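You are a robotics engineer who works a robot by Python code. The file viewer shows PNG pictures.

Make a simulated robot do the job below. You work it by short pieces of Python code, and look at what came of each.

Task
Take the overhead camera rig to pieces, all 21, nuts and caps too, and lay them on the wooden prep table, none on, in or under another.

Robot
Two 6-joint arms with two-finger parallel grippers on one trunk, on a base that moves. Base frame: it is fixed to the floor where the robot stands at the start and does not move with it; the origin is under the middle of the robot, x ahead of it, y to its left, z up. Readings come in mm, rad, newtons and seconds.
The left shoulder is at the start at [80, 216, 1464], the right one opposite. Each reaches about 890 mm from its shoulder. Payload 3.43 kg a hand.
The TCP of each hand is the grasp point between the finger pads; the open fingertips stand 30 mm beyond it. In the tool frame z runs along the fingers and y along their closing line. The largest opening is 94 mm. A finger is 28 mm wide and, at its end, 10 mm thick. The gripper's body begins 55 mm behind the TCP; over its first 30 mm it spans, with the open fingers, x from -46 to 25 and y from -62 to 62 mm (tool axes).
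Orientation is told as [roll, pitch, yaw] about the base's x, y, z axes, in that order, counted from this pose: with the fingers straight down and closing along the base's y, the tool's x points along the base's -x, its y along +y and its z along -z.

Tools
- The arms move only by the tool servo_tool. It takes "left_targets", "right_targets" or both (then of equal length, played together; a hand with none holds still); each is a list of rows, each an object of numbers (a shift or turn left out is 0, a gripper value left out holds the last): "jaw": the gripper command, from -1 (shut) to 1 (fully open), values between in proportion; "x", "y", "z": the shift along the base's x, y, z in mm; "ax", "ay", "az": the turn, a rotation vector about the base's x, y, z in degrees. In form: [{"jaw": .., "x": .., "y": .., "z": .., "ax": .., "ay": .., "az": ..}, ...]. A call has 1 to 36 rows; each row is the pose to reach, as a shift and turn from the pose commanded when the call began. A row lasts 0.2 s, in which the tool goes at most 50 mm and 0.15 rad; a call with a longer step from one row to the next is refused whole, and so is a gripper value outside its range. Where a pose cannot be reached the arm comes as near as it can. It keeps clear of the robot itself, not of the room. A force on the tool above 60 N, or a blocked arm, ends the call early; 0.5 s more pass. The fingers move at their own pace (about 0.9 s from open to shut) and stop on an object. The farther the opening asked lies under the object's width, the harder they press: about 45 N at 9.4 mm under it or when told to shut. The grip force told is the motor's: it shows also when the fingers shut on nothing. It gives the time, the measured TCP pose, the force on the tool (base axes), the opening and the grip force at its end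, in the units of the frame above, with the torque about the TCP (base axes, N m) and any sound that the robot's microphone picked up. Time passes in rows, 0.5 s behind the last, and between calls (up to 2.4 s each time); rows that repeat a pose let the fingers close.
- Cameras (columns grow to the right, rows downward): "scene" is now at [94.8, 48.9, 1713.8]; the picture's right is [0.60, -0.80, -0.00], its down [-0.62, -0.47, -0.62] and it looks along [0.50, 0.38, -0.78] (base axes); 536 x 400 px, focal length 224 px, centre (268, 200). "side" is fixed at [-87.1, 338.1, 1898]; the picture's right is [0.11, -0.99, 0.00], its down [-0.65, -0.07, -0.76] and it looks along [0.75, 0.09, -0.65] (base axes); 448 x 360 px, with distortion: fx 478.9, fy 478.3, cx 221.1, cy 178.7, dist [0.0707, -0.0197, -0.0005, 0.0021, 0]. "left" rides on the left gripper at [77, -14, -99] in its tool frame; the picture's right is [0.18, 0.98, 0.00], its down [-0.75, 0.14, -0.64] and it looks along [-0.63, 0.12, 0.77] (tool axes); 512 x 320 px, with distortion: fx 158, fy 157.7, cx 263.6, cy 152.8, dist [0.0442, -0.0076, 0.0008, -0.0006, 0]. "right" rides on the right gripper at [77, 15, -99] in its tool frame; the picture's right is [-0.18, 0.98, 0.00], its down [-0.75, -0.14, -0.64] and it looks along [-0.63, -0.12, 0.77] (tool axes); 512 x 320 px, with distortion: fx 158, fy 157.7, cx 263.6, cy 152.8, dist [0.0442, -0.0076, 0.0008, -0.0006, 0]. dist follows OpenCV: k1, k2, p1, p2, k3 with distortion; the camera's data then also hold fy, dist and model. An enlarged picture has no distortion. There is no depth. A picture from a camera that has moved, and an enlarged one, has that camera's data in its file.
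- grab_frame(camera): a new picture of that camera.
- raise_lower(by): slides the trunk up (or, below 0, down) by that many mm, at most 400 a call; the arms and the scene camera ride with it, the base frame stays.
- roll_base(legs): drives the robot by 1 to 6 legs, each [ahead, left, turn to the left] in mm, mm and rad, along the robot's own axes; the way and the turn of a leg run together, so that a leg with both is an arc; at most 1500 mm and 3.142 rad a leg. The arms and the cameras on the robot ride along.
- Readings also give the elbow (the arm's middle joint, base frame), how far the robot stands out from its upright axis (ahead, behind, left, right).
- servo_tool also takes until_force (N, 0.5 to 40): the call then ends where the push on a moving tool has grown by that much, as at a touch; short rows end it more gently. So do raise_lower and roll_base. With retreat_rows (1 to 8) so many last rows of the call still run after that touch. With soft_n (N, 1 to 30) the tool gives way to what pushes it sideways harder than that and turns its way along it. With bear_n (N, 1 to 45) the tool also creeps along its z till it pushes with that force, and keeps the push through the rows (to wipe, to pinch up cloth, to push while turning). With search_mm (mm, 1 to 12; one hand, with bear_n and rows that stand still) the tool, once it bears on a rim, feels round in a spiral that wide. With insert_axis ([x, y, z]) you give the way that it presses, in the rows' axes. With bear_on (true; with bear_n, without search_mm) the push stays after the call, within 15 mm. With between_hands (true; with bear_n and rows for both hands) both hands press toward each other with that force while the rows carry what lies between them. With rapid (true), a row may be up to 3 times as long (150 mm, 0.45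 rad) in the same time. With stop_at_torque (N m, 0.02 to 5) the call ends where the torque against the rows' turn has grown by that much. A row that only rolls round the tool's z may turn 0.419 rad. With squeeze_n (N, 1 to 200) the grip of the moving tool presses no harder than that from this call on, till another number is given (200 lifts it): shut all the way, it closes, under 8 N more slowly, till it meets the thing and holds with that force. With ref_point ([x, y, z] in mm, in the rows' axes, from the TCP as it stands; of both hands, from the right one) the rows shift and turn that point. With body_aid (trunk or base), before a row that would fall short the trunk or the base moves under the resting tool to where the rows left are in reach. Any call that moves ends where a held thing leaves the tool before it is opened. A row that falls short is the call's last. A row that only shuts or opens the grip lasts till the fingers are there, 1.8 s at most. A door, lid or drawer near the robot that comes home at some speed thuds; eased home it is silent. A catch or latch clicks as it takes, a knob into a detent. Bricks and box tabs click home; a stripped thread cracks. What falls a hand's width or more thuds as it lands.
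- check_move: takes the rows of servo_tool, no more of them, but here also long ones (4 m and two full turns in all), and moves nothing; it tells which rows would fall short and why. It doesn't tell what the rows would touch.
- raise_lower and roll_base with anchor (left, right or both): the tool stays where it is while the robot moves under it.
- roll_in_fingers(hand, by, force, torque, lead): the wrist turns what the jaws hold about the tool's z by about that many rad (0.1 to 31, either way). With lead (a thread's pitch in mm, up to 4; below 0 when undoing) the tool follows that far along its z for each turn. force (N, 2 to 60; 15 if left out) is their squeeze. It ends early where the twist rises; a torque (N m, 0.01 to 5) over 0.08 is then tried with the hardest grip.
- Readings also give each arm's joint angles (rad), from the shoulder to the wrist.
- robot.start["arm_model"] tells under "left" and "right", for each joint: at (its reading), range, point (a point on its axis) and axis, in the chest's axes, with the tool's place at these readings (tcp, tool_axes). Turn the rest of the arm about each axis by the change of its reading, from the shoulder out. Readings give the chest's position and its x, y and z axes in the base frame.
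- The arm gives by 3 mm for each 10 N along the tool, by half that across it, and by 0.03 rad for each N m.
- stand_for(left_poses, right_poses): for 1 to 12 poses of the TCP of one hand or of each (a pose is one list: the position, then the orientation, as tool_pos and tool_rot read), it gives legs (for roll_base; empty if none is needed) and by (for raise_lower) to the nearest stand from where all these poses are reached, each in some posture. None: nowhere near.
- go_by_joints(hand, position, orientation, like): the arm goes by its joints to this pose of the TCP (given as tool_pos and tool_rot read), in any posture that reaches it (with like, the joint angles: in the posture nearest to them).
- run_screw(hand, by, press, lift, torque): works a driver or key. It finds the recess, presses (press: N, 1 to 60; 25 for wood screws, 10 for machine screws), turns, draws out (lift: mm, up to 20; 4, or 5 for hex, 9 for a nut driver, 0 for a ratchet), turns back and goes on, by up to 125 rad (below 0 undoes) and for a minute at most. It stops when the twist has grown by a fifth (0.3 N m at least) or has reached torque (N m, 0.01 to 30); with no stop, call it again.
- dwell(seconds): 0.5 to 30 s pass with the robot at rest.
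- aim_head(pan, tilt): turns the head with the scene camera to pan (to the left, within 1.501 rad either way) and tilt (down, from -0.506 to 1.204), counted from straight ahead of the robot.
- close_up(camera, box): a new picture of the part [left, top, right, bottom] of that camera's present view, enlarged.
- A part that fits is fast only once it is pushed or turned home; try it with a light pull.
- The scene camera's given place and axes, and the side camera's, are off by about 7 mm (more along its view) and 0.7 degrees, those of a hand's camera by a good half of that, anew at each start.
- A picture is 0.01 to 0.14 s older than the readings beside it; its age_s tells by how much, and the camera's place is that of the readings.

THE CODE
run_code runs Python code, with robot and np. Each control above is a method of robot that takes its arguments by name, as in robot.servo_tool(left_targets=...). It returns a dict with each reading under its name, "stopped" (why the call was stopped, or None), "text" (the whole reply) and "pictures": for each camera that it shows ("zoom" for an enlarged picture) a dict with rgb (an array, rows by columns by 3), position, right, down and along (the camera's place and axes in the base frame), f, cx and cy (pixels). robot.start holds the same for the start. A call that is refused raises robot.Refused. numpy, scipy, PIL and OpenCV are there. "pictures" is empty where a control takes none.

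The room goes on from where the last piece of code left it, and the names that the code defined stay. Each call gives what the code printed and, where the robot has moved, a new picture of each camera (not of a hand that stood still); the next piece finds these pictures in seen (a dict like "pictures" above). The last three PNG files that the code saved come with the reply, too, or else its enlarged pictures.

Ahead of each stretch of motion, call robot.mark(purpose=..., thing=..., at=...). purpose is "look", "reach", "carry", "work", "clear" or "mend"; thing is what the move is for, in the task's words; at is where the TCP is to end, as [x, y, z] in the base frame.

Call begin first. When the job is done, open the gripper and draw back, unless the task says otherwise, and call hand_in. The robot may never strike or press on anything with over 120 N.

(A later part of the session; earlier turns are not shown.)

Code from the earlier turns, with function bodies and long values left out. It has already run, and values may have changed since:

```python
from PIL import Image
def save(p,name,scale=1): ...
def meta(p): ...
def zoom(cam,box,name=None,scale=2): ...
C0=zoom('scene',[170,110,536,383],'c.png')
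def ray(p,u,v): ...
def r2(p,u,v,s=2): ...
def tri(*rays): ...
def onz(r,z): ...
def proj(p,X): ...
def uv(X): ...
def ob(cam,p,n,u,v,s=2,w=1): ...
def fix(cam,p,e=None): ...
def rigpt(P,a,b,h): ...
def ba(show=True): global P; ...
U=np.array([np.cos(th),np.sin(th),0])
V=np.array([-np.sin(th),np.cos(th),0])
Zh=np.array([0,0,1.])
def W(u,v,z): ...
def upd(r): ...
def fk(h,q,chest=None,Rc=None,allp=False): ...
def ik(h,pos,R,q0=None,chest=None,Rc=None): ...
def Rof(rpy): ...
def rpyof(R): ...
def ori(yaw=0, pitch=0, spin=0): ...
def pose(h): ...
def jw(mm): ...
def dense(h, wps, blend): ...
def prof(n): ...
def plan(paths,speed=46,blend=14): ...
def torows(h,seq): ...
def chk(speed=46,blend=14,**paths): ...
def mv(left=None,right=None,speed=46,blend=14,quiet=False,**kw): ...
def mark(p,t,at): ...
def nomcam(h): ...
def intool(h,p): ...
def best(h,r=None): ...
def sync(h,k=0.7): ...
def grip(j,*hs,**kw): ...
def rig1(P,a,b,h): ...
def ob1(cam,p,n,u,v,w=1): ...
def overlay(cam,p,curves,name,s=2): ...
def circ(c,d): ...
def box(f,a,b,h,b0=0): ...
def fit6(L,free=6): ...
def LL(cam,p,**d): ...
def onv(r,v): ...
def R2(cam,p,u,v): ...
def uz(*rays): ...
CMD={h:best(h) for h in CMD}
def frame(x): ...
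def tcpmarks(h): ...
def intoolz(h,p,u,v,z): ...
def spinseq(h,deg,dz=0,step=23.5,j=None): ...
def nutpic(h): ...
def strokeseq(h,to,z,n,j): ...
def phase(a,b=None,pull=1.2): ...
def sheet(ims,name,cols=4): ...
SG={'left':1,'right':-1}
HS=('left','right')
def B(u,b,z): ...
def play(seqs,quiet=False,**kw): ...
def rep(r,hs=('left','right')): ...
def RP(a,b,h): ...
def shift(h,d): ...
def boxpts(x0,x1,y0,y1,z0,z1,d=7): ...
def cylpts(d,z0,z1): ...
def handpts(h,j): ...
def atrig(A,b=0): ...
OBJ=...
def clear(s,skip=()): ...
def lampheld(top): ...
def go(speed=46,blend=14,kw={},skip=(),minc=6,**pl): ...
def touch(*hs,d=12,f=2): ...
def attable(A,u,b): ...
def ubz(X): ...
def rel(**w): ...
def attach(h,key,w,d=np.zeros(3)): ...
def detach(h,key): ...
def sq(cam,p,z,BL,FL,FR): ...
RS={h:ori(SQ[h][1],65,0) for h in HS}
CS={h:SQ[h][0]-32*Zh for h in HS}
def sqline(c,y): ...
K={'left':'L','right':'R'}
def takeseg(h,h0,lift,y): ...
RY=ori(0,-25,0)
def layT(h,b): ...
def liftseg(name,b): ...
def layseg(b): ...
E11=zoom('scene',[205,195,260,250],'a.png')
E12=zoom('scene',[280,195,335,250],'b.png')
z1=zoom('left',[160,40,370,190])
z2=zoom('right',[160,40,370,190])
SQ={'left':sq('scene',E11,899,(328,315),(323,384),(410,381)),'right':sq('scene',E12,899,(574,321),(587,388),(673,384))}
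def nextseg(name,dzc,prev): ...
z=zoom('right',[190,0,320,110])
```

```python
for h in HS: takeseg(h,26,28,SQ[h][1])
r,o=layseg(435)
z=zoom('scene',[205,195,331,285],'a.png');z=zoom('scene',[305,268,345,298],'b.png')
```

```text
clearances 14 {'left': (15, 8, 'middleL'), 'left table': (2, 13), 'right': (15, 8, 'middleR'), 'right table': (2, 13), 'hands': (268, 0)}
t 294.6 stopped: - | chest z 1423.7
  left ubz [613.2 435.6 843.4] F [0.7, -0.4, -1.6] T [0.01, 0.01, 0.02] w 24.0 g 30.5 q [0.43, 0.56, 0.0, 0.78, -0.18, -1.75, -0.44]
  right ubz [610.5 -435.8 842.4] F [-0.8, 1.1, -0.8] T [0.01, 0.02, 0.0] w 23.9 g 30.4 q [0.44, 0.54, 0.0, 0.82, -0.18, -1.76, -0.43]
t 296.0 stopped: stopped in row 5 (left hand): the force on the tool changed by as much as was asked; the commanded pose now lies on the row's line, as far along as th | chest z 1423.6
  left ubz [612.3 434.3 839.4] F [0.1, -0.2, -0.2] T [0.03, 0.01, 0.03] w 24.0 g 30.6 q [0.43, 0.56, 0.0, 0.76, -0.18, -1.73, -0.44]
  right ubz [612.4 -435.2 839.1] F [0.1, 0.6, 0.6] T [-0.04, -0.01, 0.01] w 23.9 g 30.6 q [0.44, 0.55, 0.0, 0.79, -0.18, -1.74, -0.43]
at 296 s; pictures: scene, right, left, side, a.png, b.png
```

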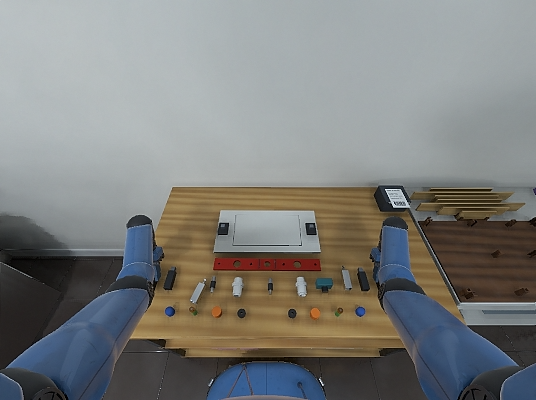

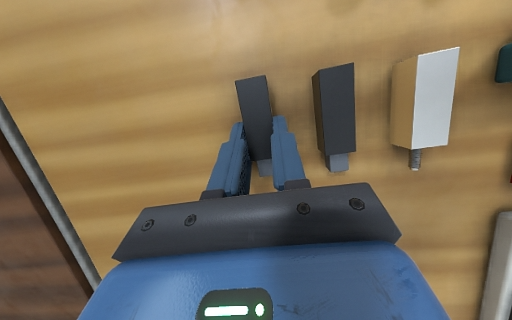

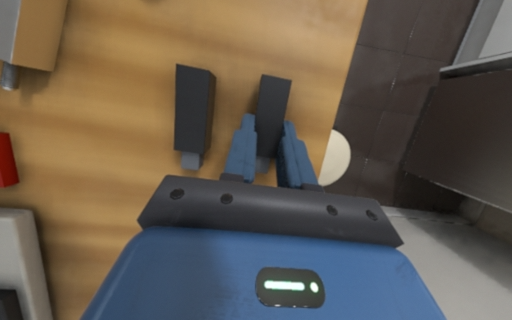

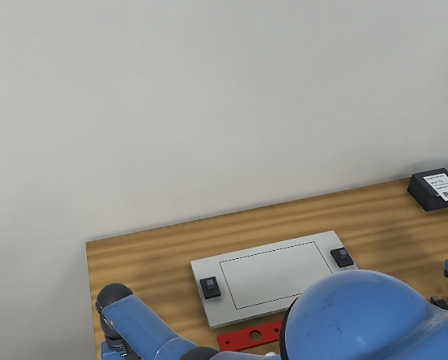

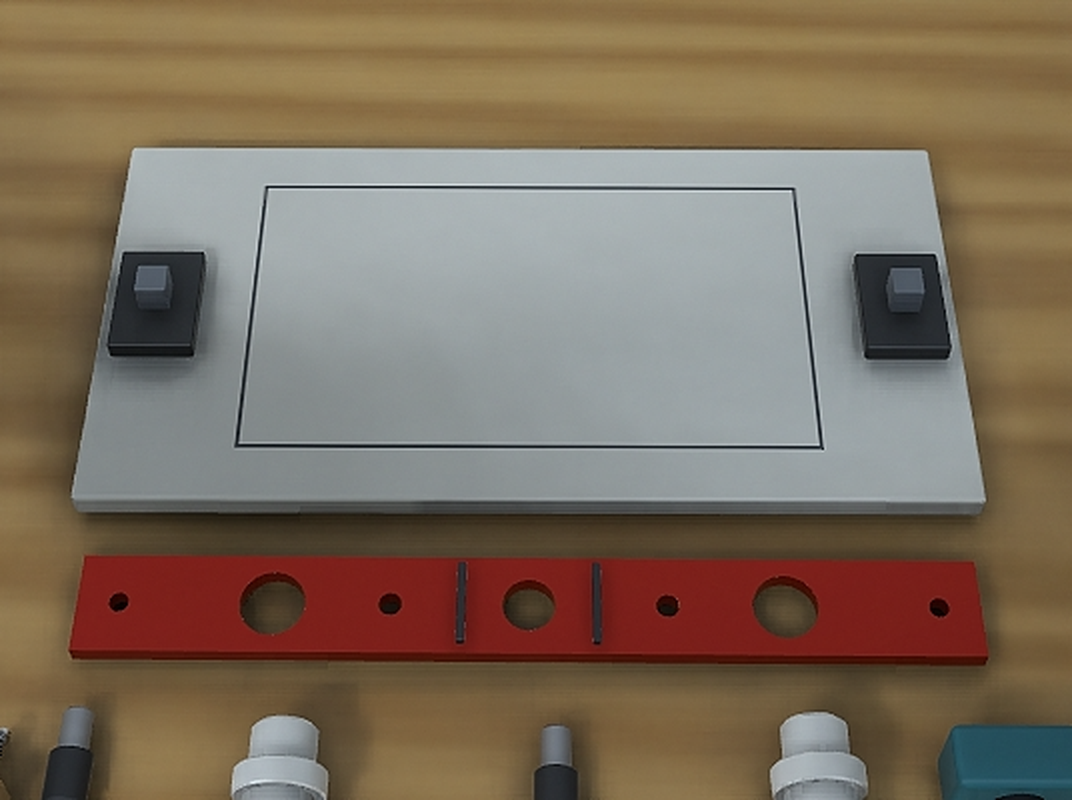

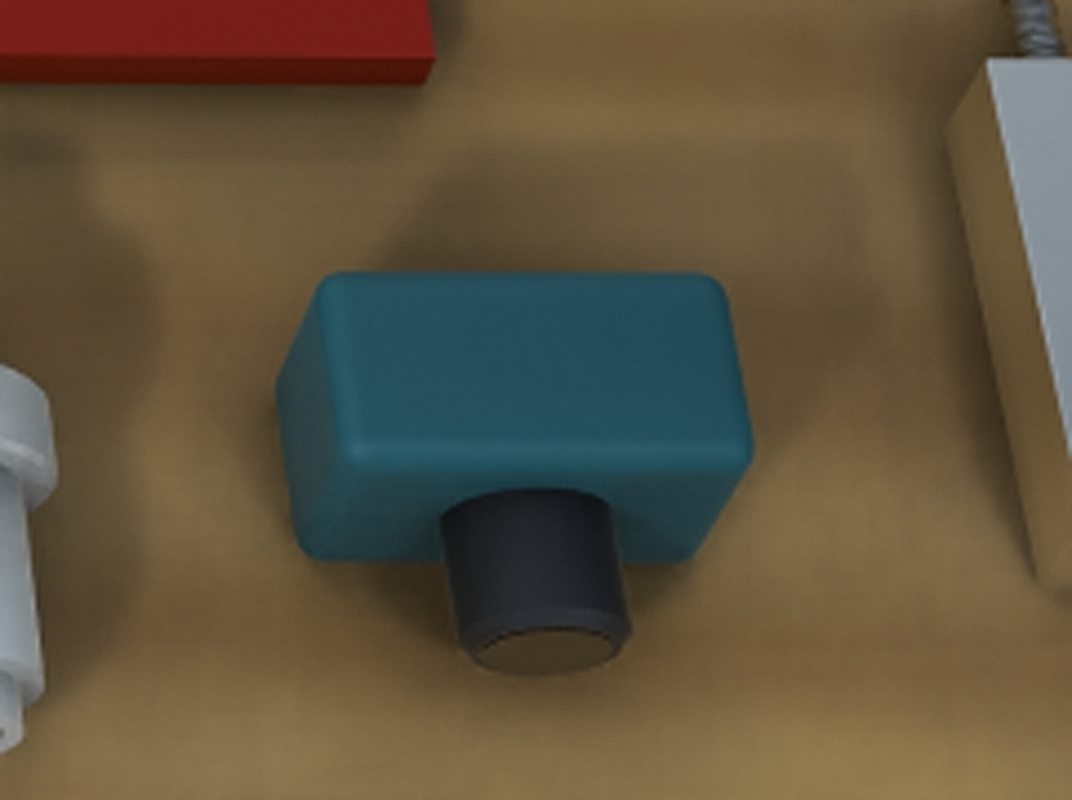

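```python
D=[detach(h,'low'+K[h]) for h in HS]
mark('clear','lowest post tubes',B(600,450,985))
rel(left=42,right=42)
r=go(**{h:[(CMD[h][0]+50*Zh,ori(0,-18,0)),(B(600,450*SG[h],985),ori(0,0,0),1)] for h in HS})
F0=zoom('scene',[135,195,400,345],'a.png');F1=zoom('scene',[160,255,250,325],'b.png');F2=zoom('scene',[255,255,385,325],'c.png')
```

```text
clearances 6 {'left': (16, 0, 'middleL'), 'left table': (13, 0), 'right': (16, 0, 'middleR'), 'right table': (13, 0), 'hands': (746, 0)}
Traceback (most recent call last):
  File "code81", line 5, in <module>
    r=go(**{h:[(CMD[h][0]+50*Zh,ori(0,-18,0)),(B(600,450*SG[h],985),ori(0,0,0),1)] for h in HS})
  File "code48", line 12, in go
    if 'every row' not in c['text']: raise RuntimeError(c['text'])
                                     ^^^^^^^^^^^^^^^^^^^^^^^^^^^^^
RuntimeError: right hand would fall short: row 6 (row 6: joint 5 at its end (1 is at the shoulder); short by 10.0 mm and 0.017 rad; the last pose is in reach with the trunk moved by 50.0 mm; with body_aid the robot looks for a place from which the rows are in reach)
at 297 s; pictures: scene, right, left, side
```

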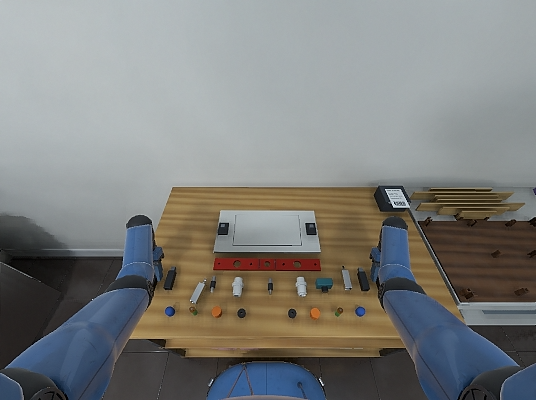

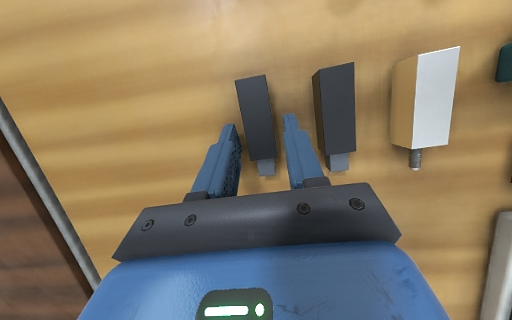

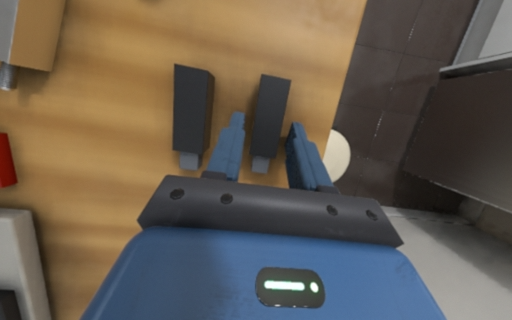

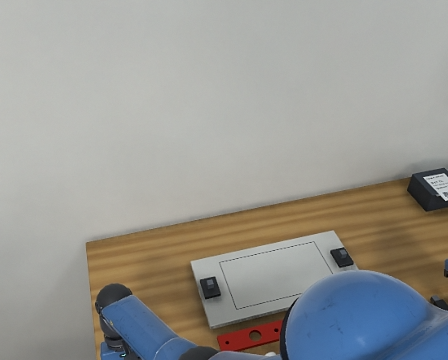

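```python
F1=zoom('scene',[160,258,240,322],'a.png');z=zoom('left',[0,0,130,120],'b.png');F2=zoom('scene',[255,255,385,325],'c.png')
```

```text
at 297 s; pictures: a.png, b.png, c.png
```

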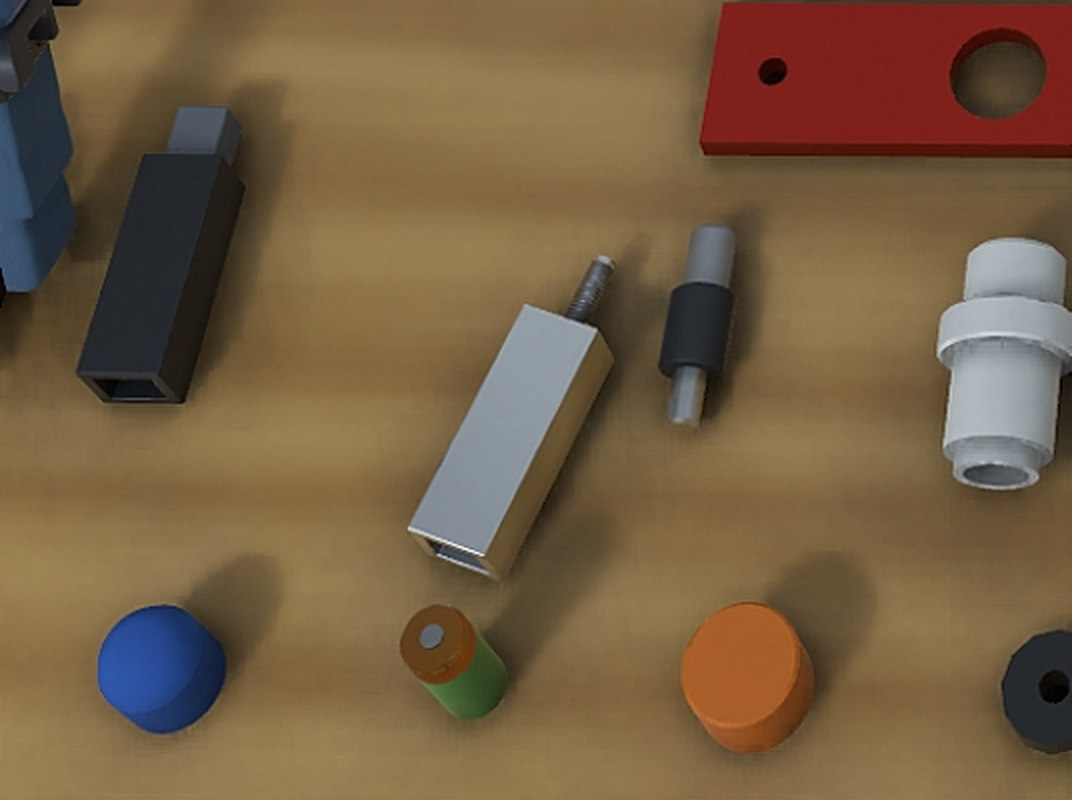

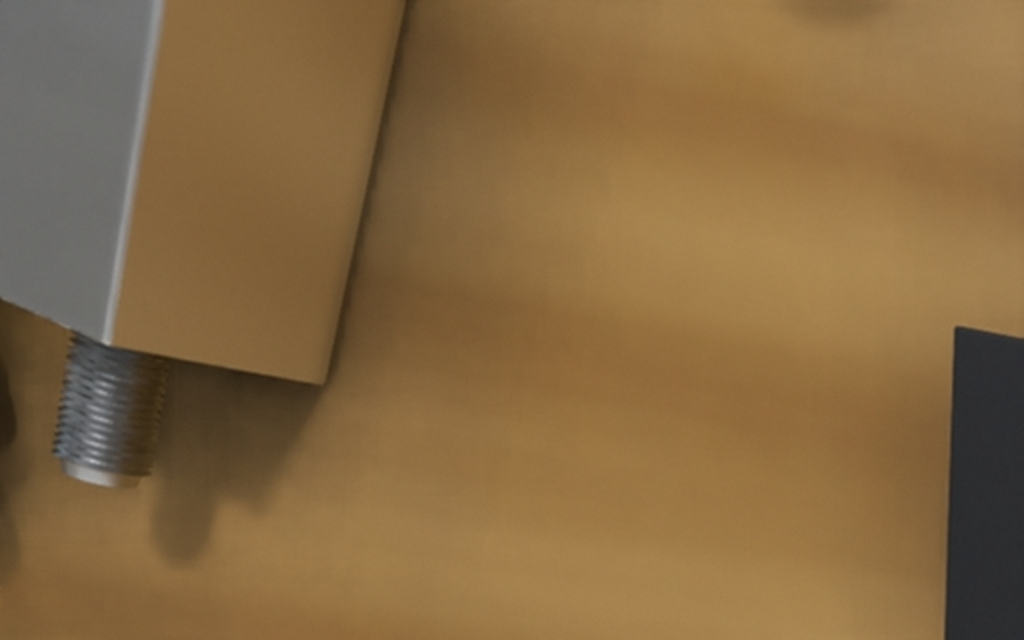

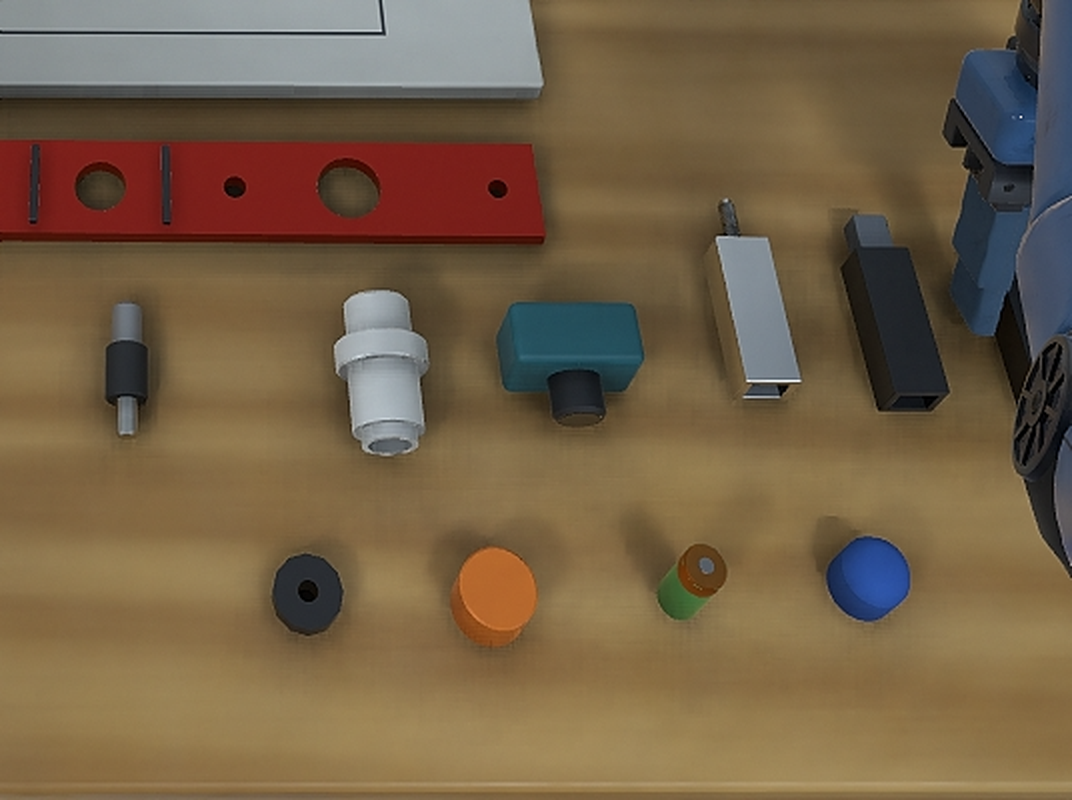

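```python
mark('clear','lowest post tubes',B(620,470,965))
r=go(**{h:[(CMD[h][0]+50*Zh,ori(0,-18,0)),(B(620,470*SG[h],965),ori(0,3,0),1)] for h in HS})
F0=zoom('scene',[125,190,415,345],'a.png');F3=zoom('scene',[130,250,270,330],'b.png');F4=zoom('scene',[262,250,402,330],'c.png')
c=fix('scene',C0);print('printer corner then',ubz(onz(r2(c,750,290),804)))
p=robot.grab_frame(camera='scene')['pictures']['scene'];print('expected px now',proj(fix('scene',p),onz(r2(c,750,290),804)).round(0))
```

```text
clearances 6 {'left': (16, 0, 'middleL'), 'left table': (14, 0), 'right': (17, 0, 'middleR'), 'right table': (14, 0), 'hands': (746, 0)}
t 298.5 stopped: - | chest z 1423.7
  left ubz [619.2 472.2 965.2] F [-0.2, 1.0, 1.3] T [0.02, -0.01, 0.0] w 93.7 g 0.0 q [0.58, 0.33, 0.0, 1.6, 0.02, -1.89, -0.59]
  right ubz [619.2 -470.2 966.1] F [-0.1, 0.0, 1.0] T [0.01, 0.0, 0.01] w 94.2 g 0.0 q [0.6, 0.32, 0.0, 1.61, 0.03, -1.9, -0.58]
printer corner then [943.5, -549.2, 804.0]
expected px now [[380. 211.]]
at 298 s; pictures: scene, right, left, side, a.png, b.png, c.png
```

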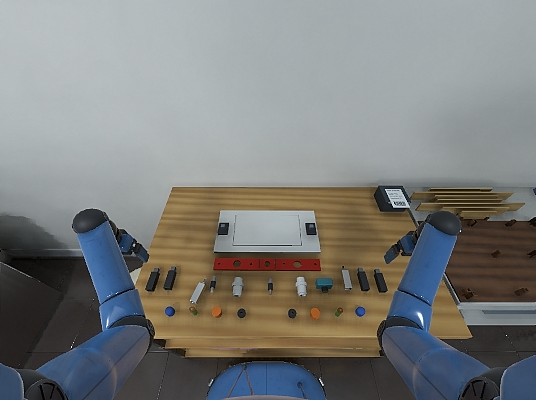

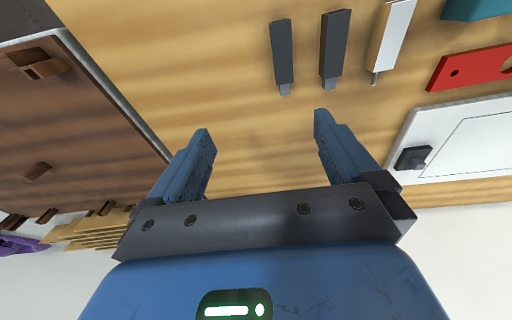

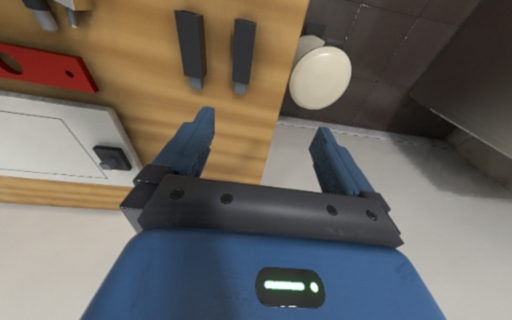

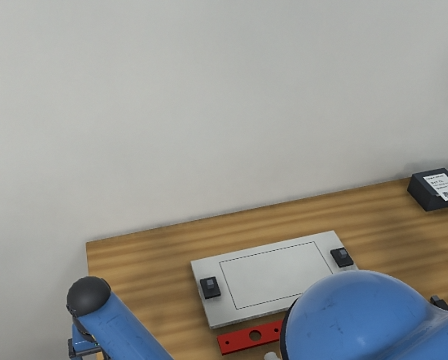

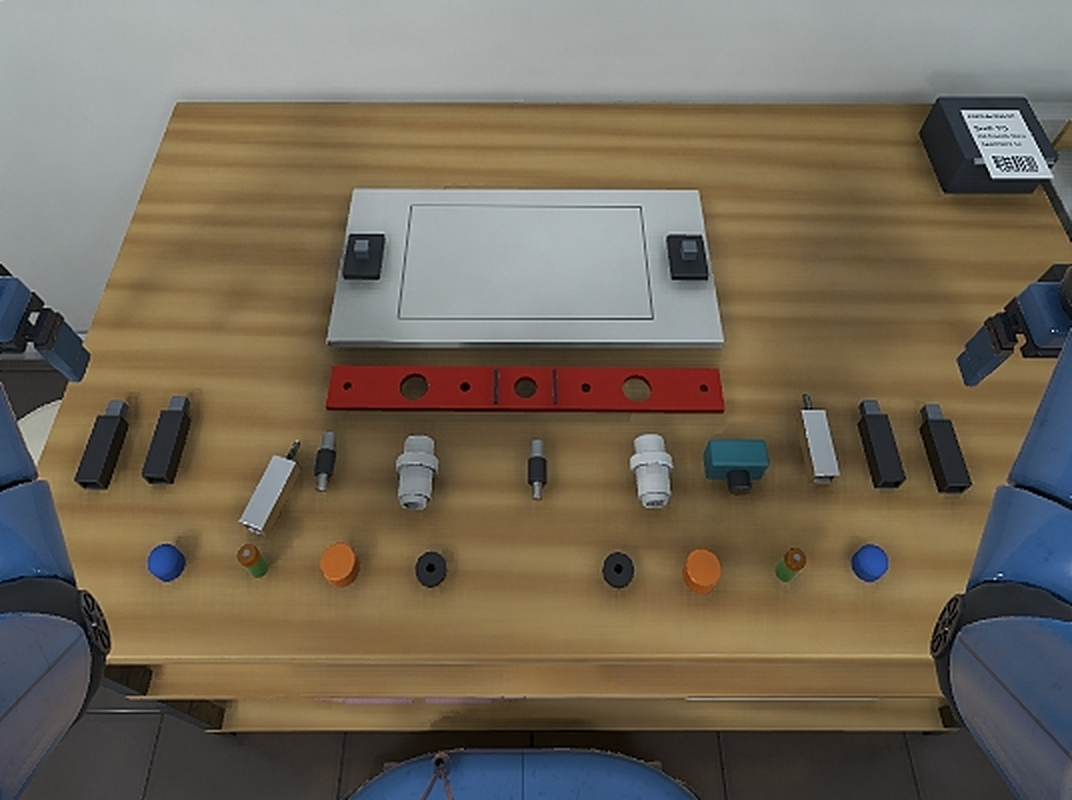

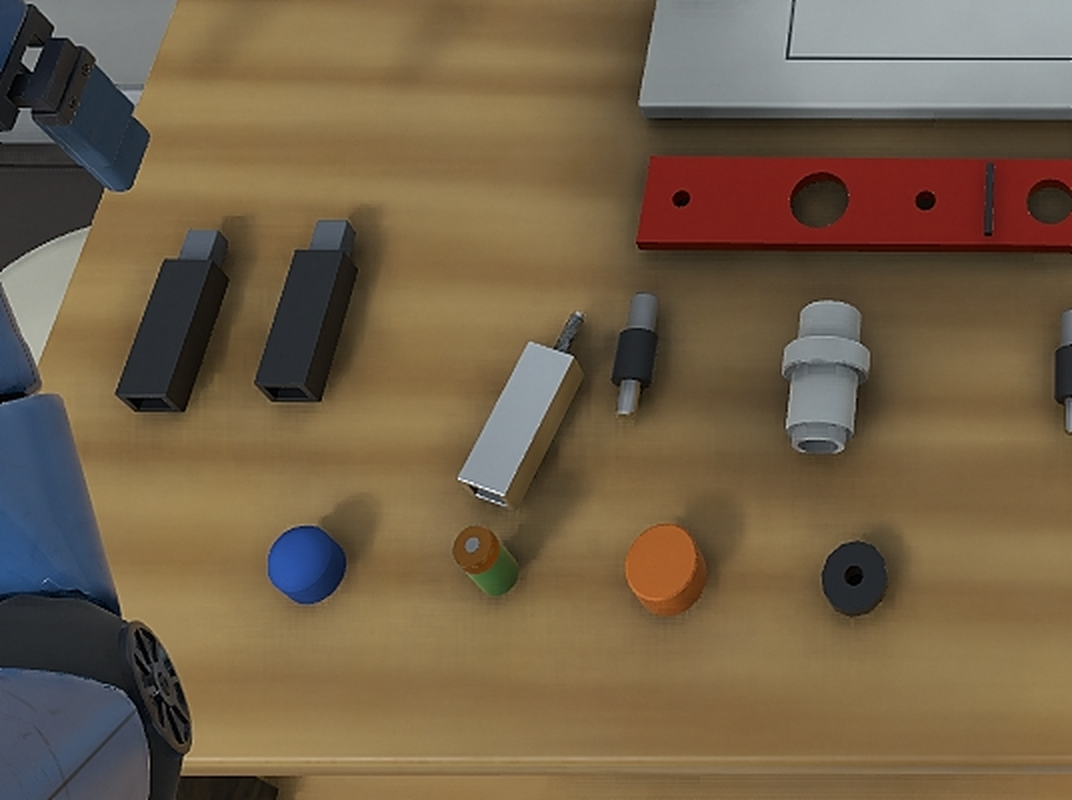

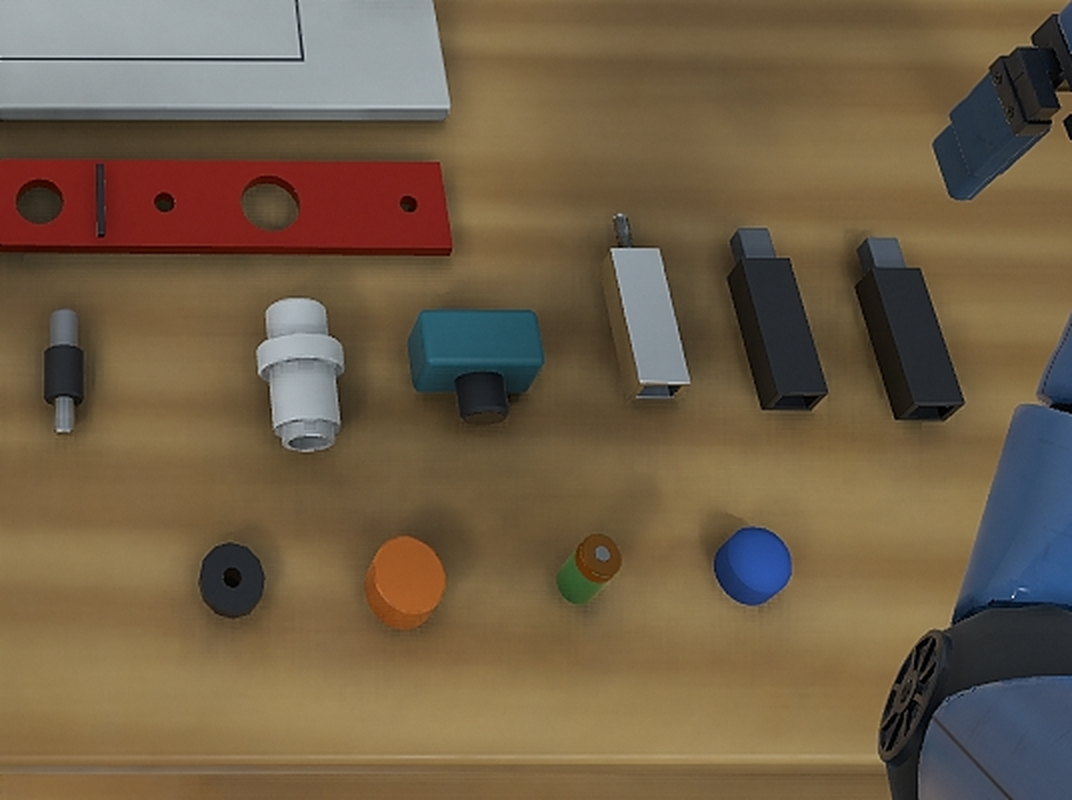

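Request:
hand_in()

```text
Handed in.
```

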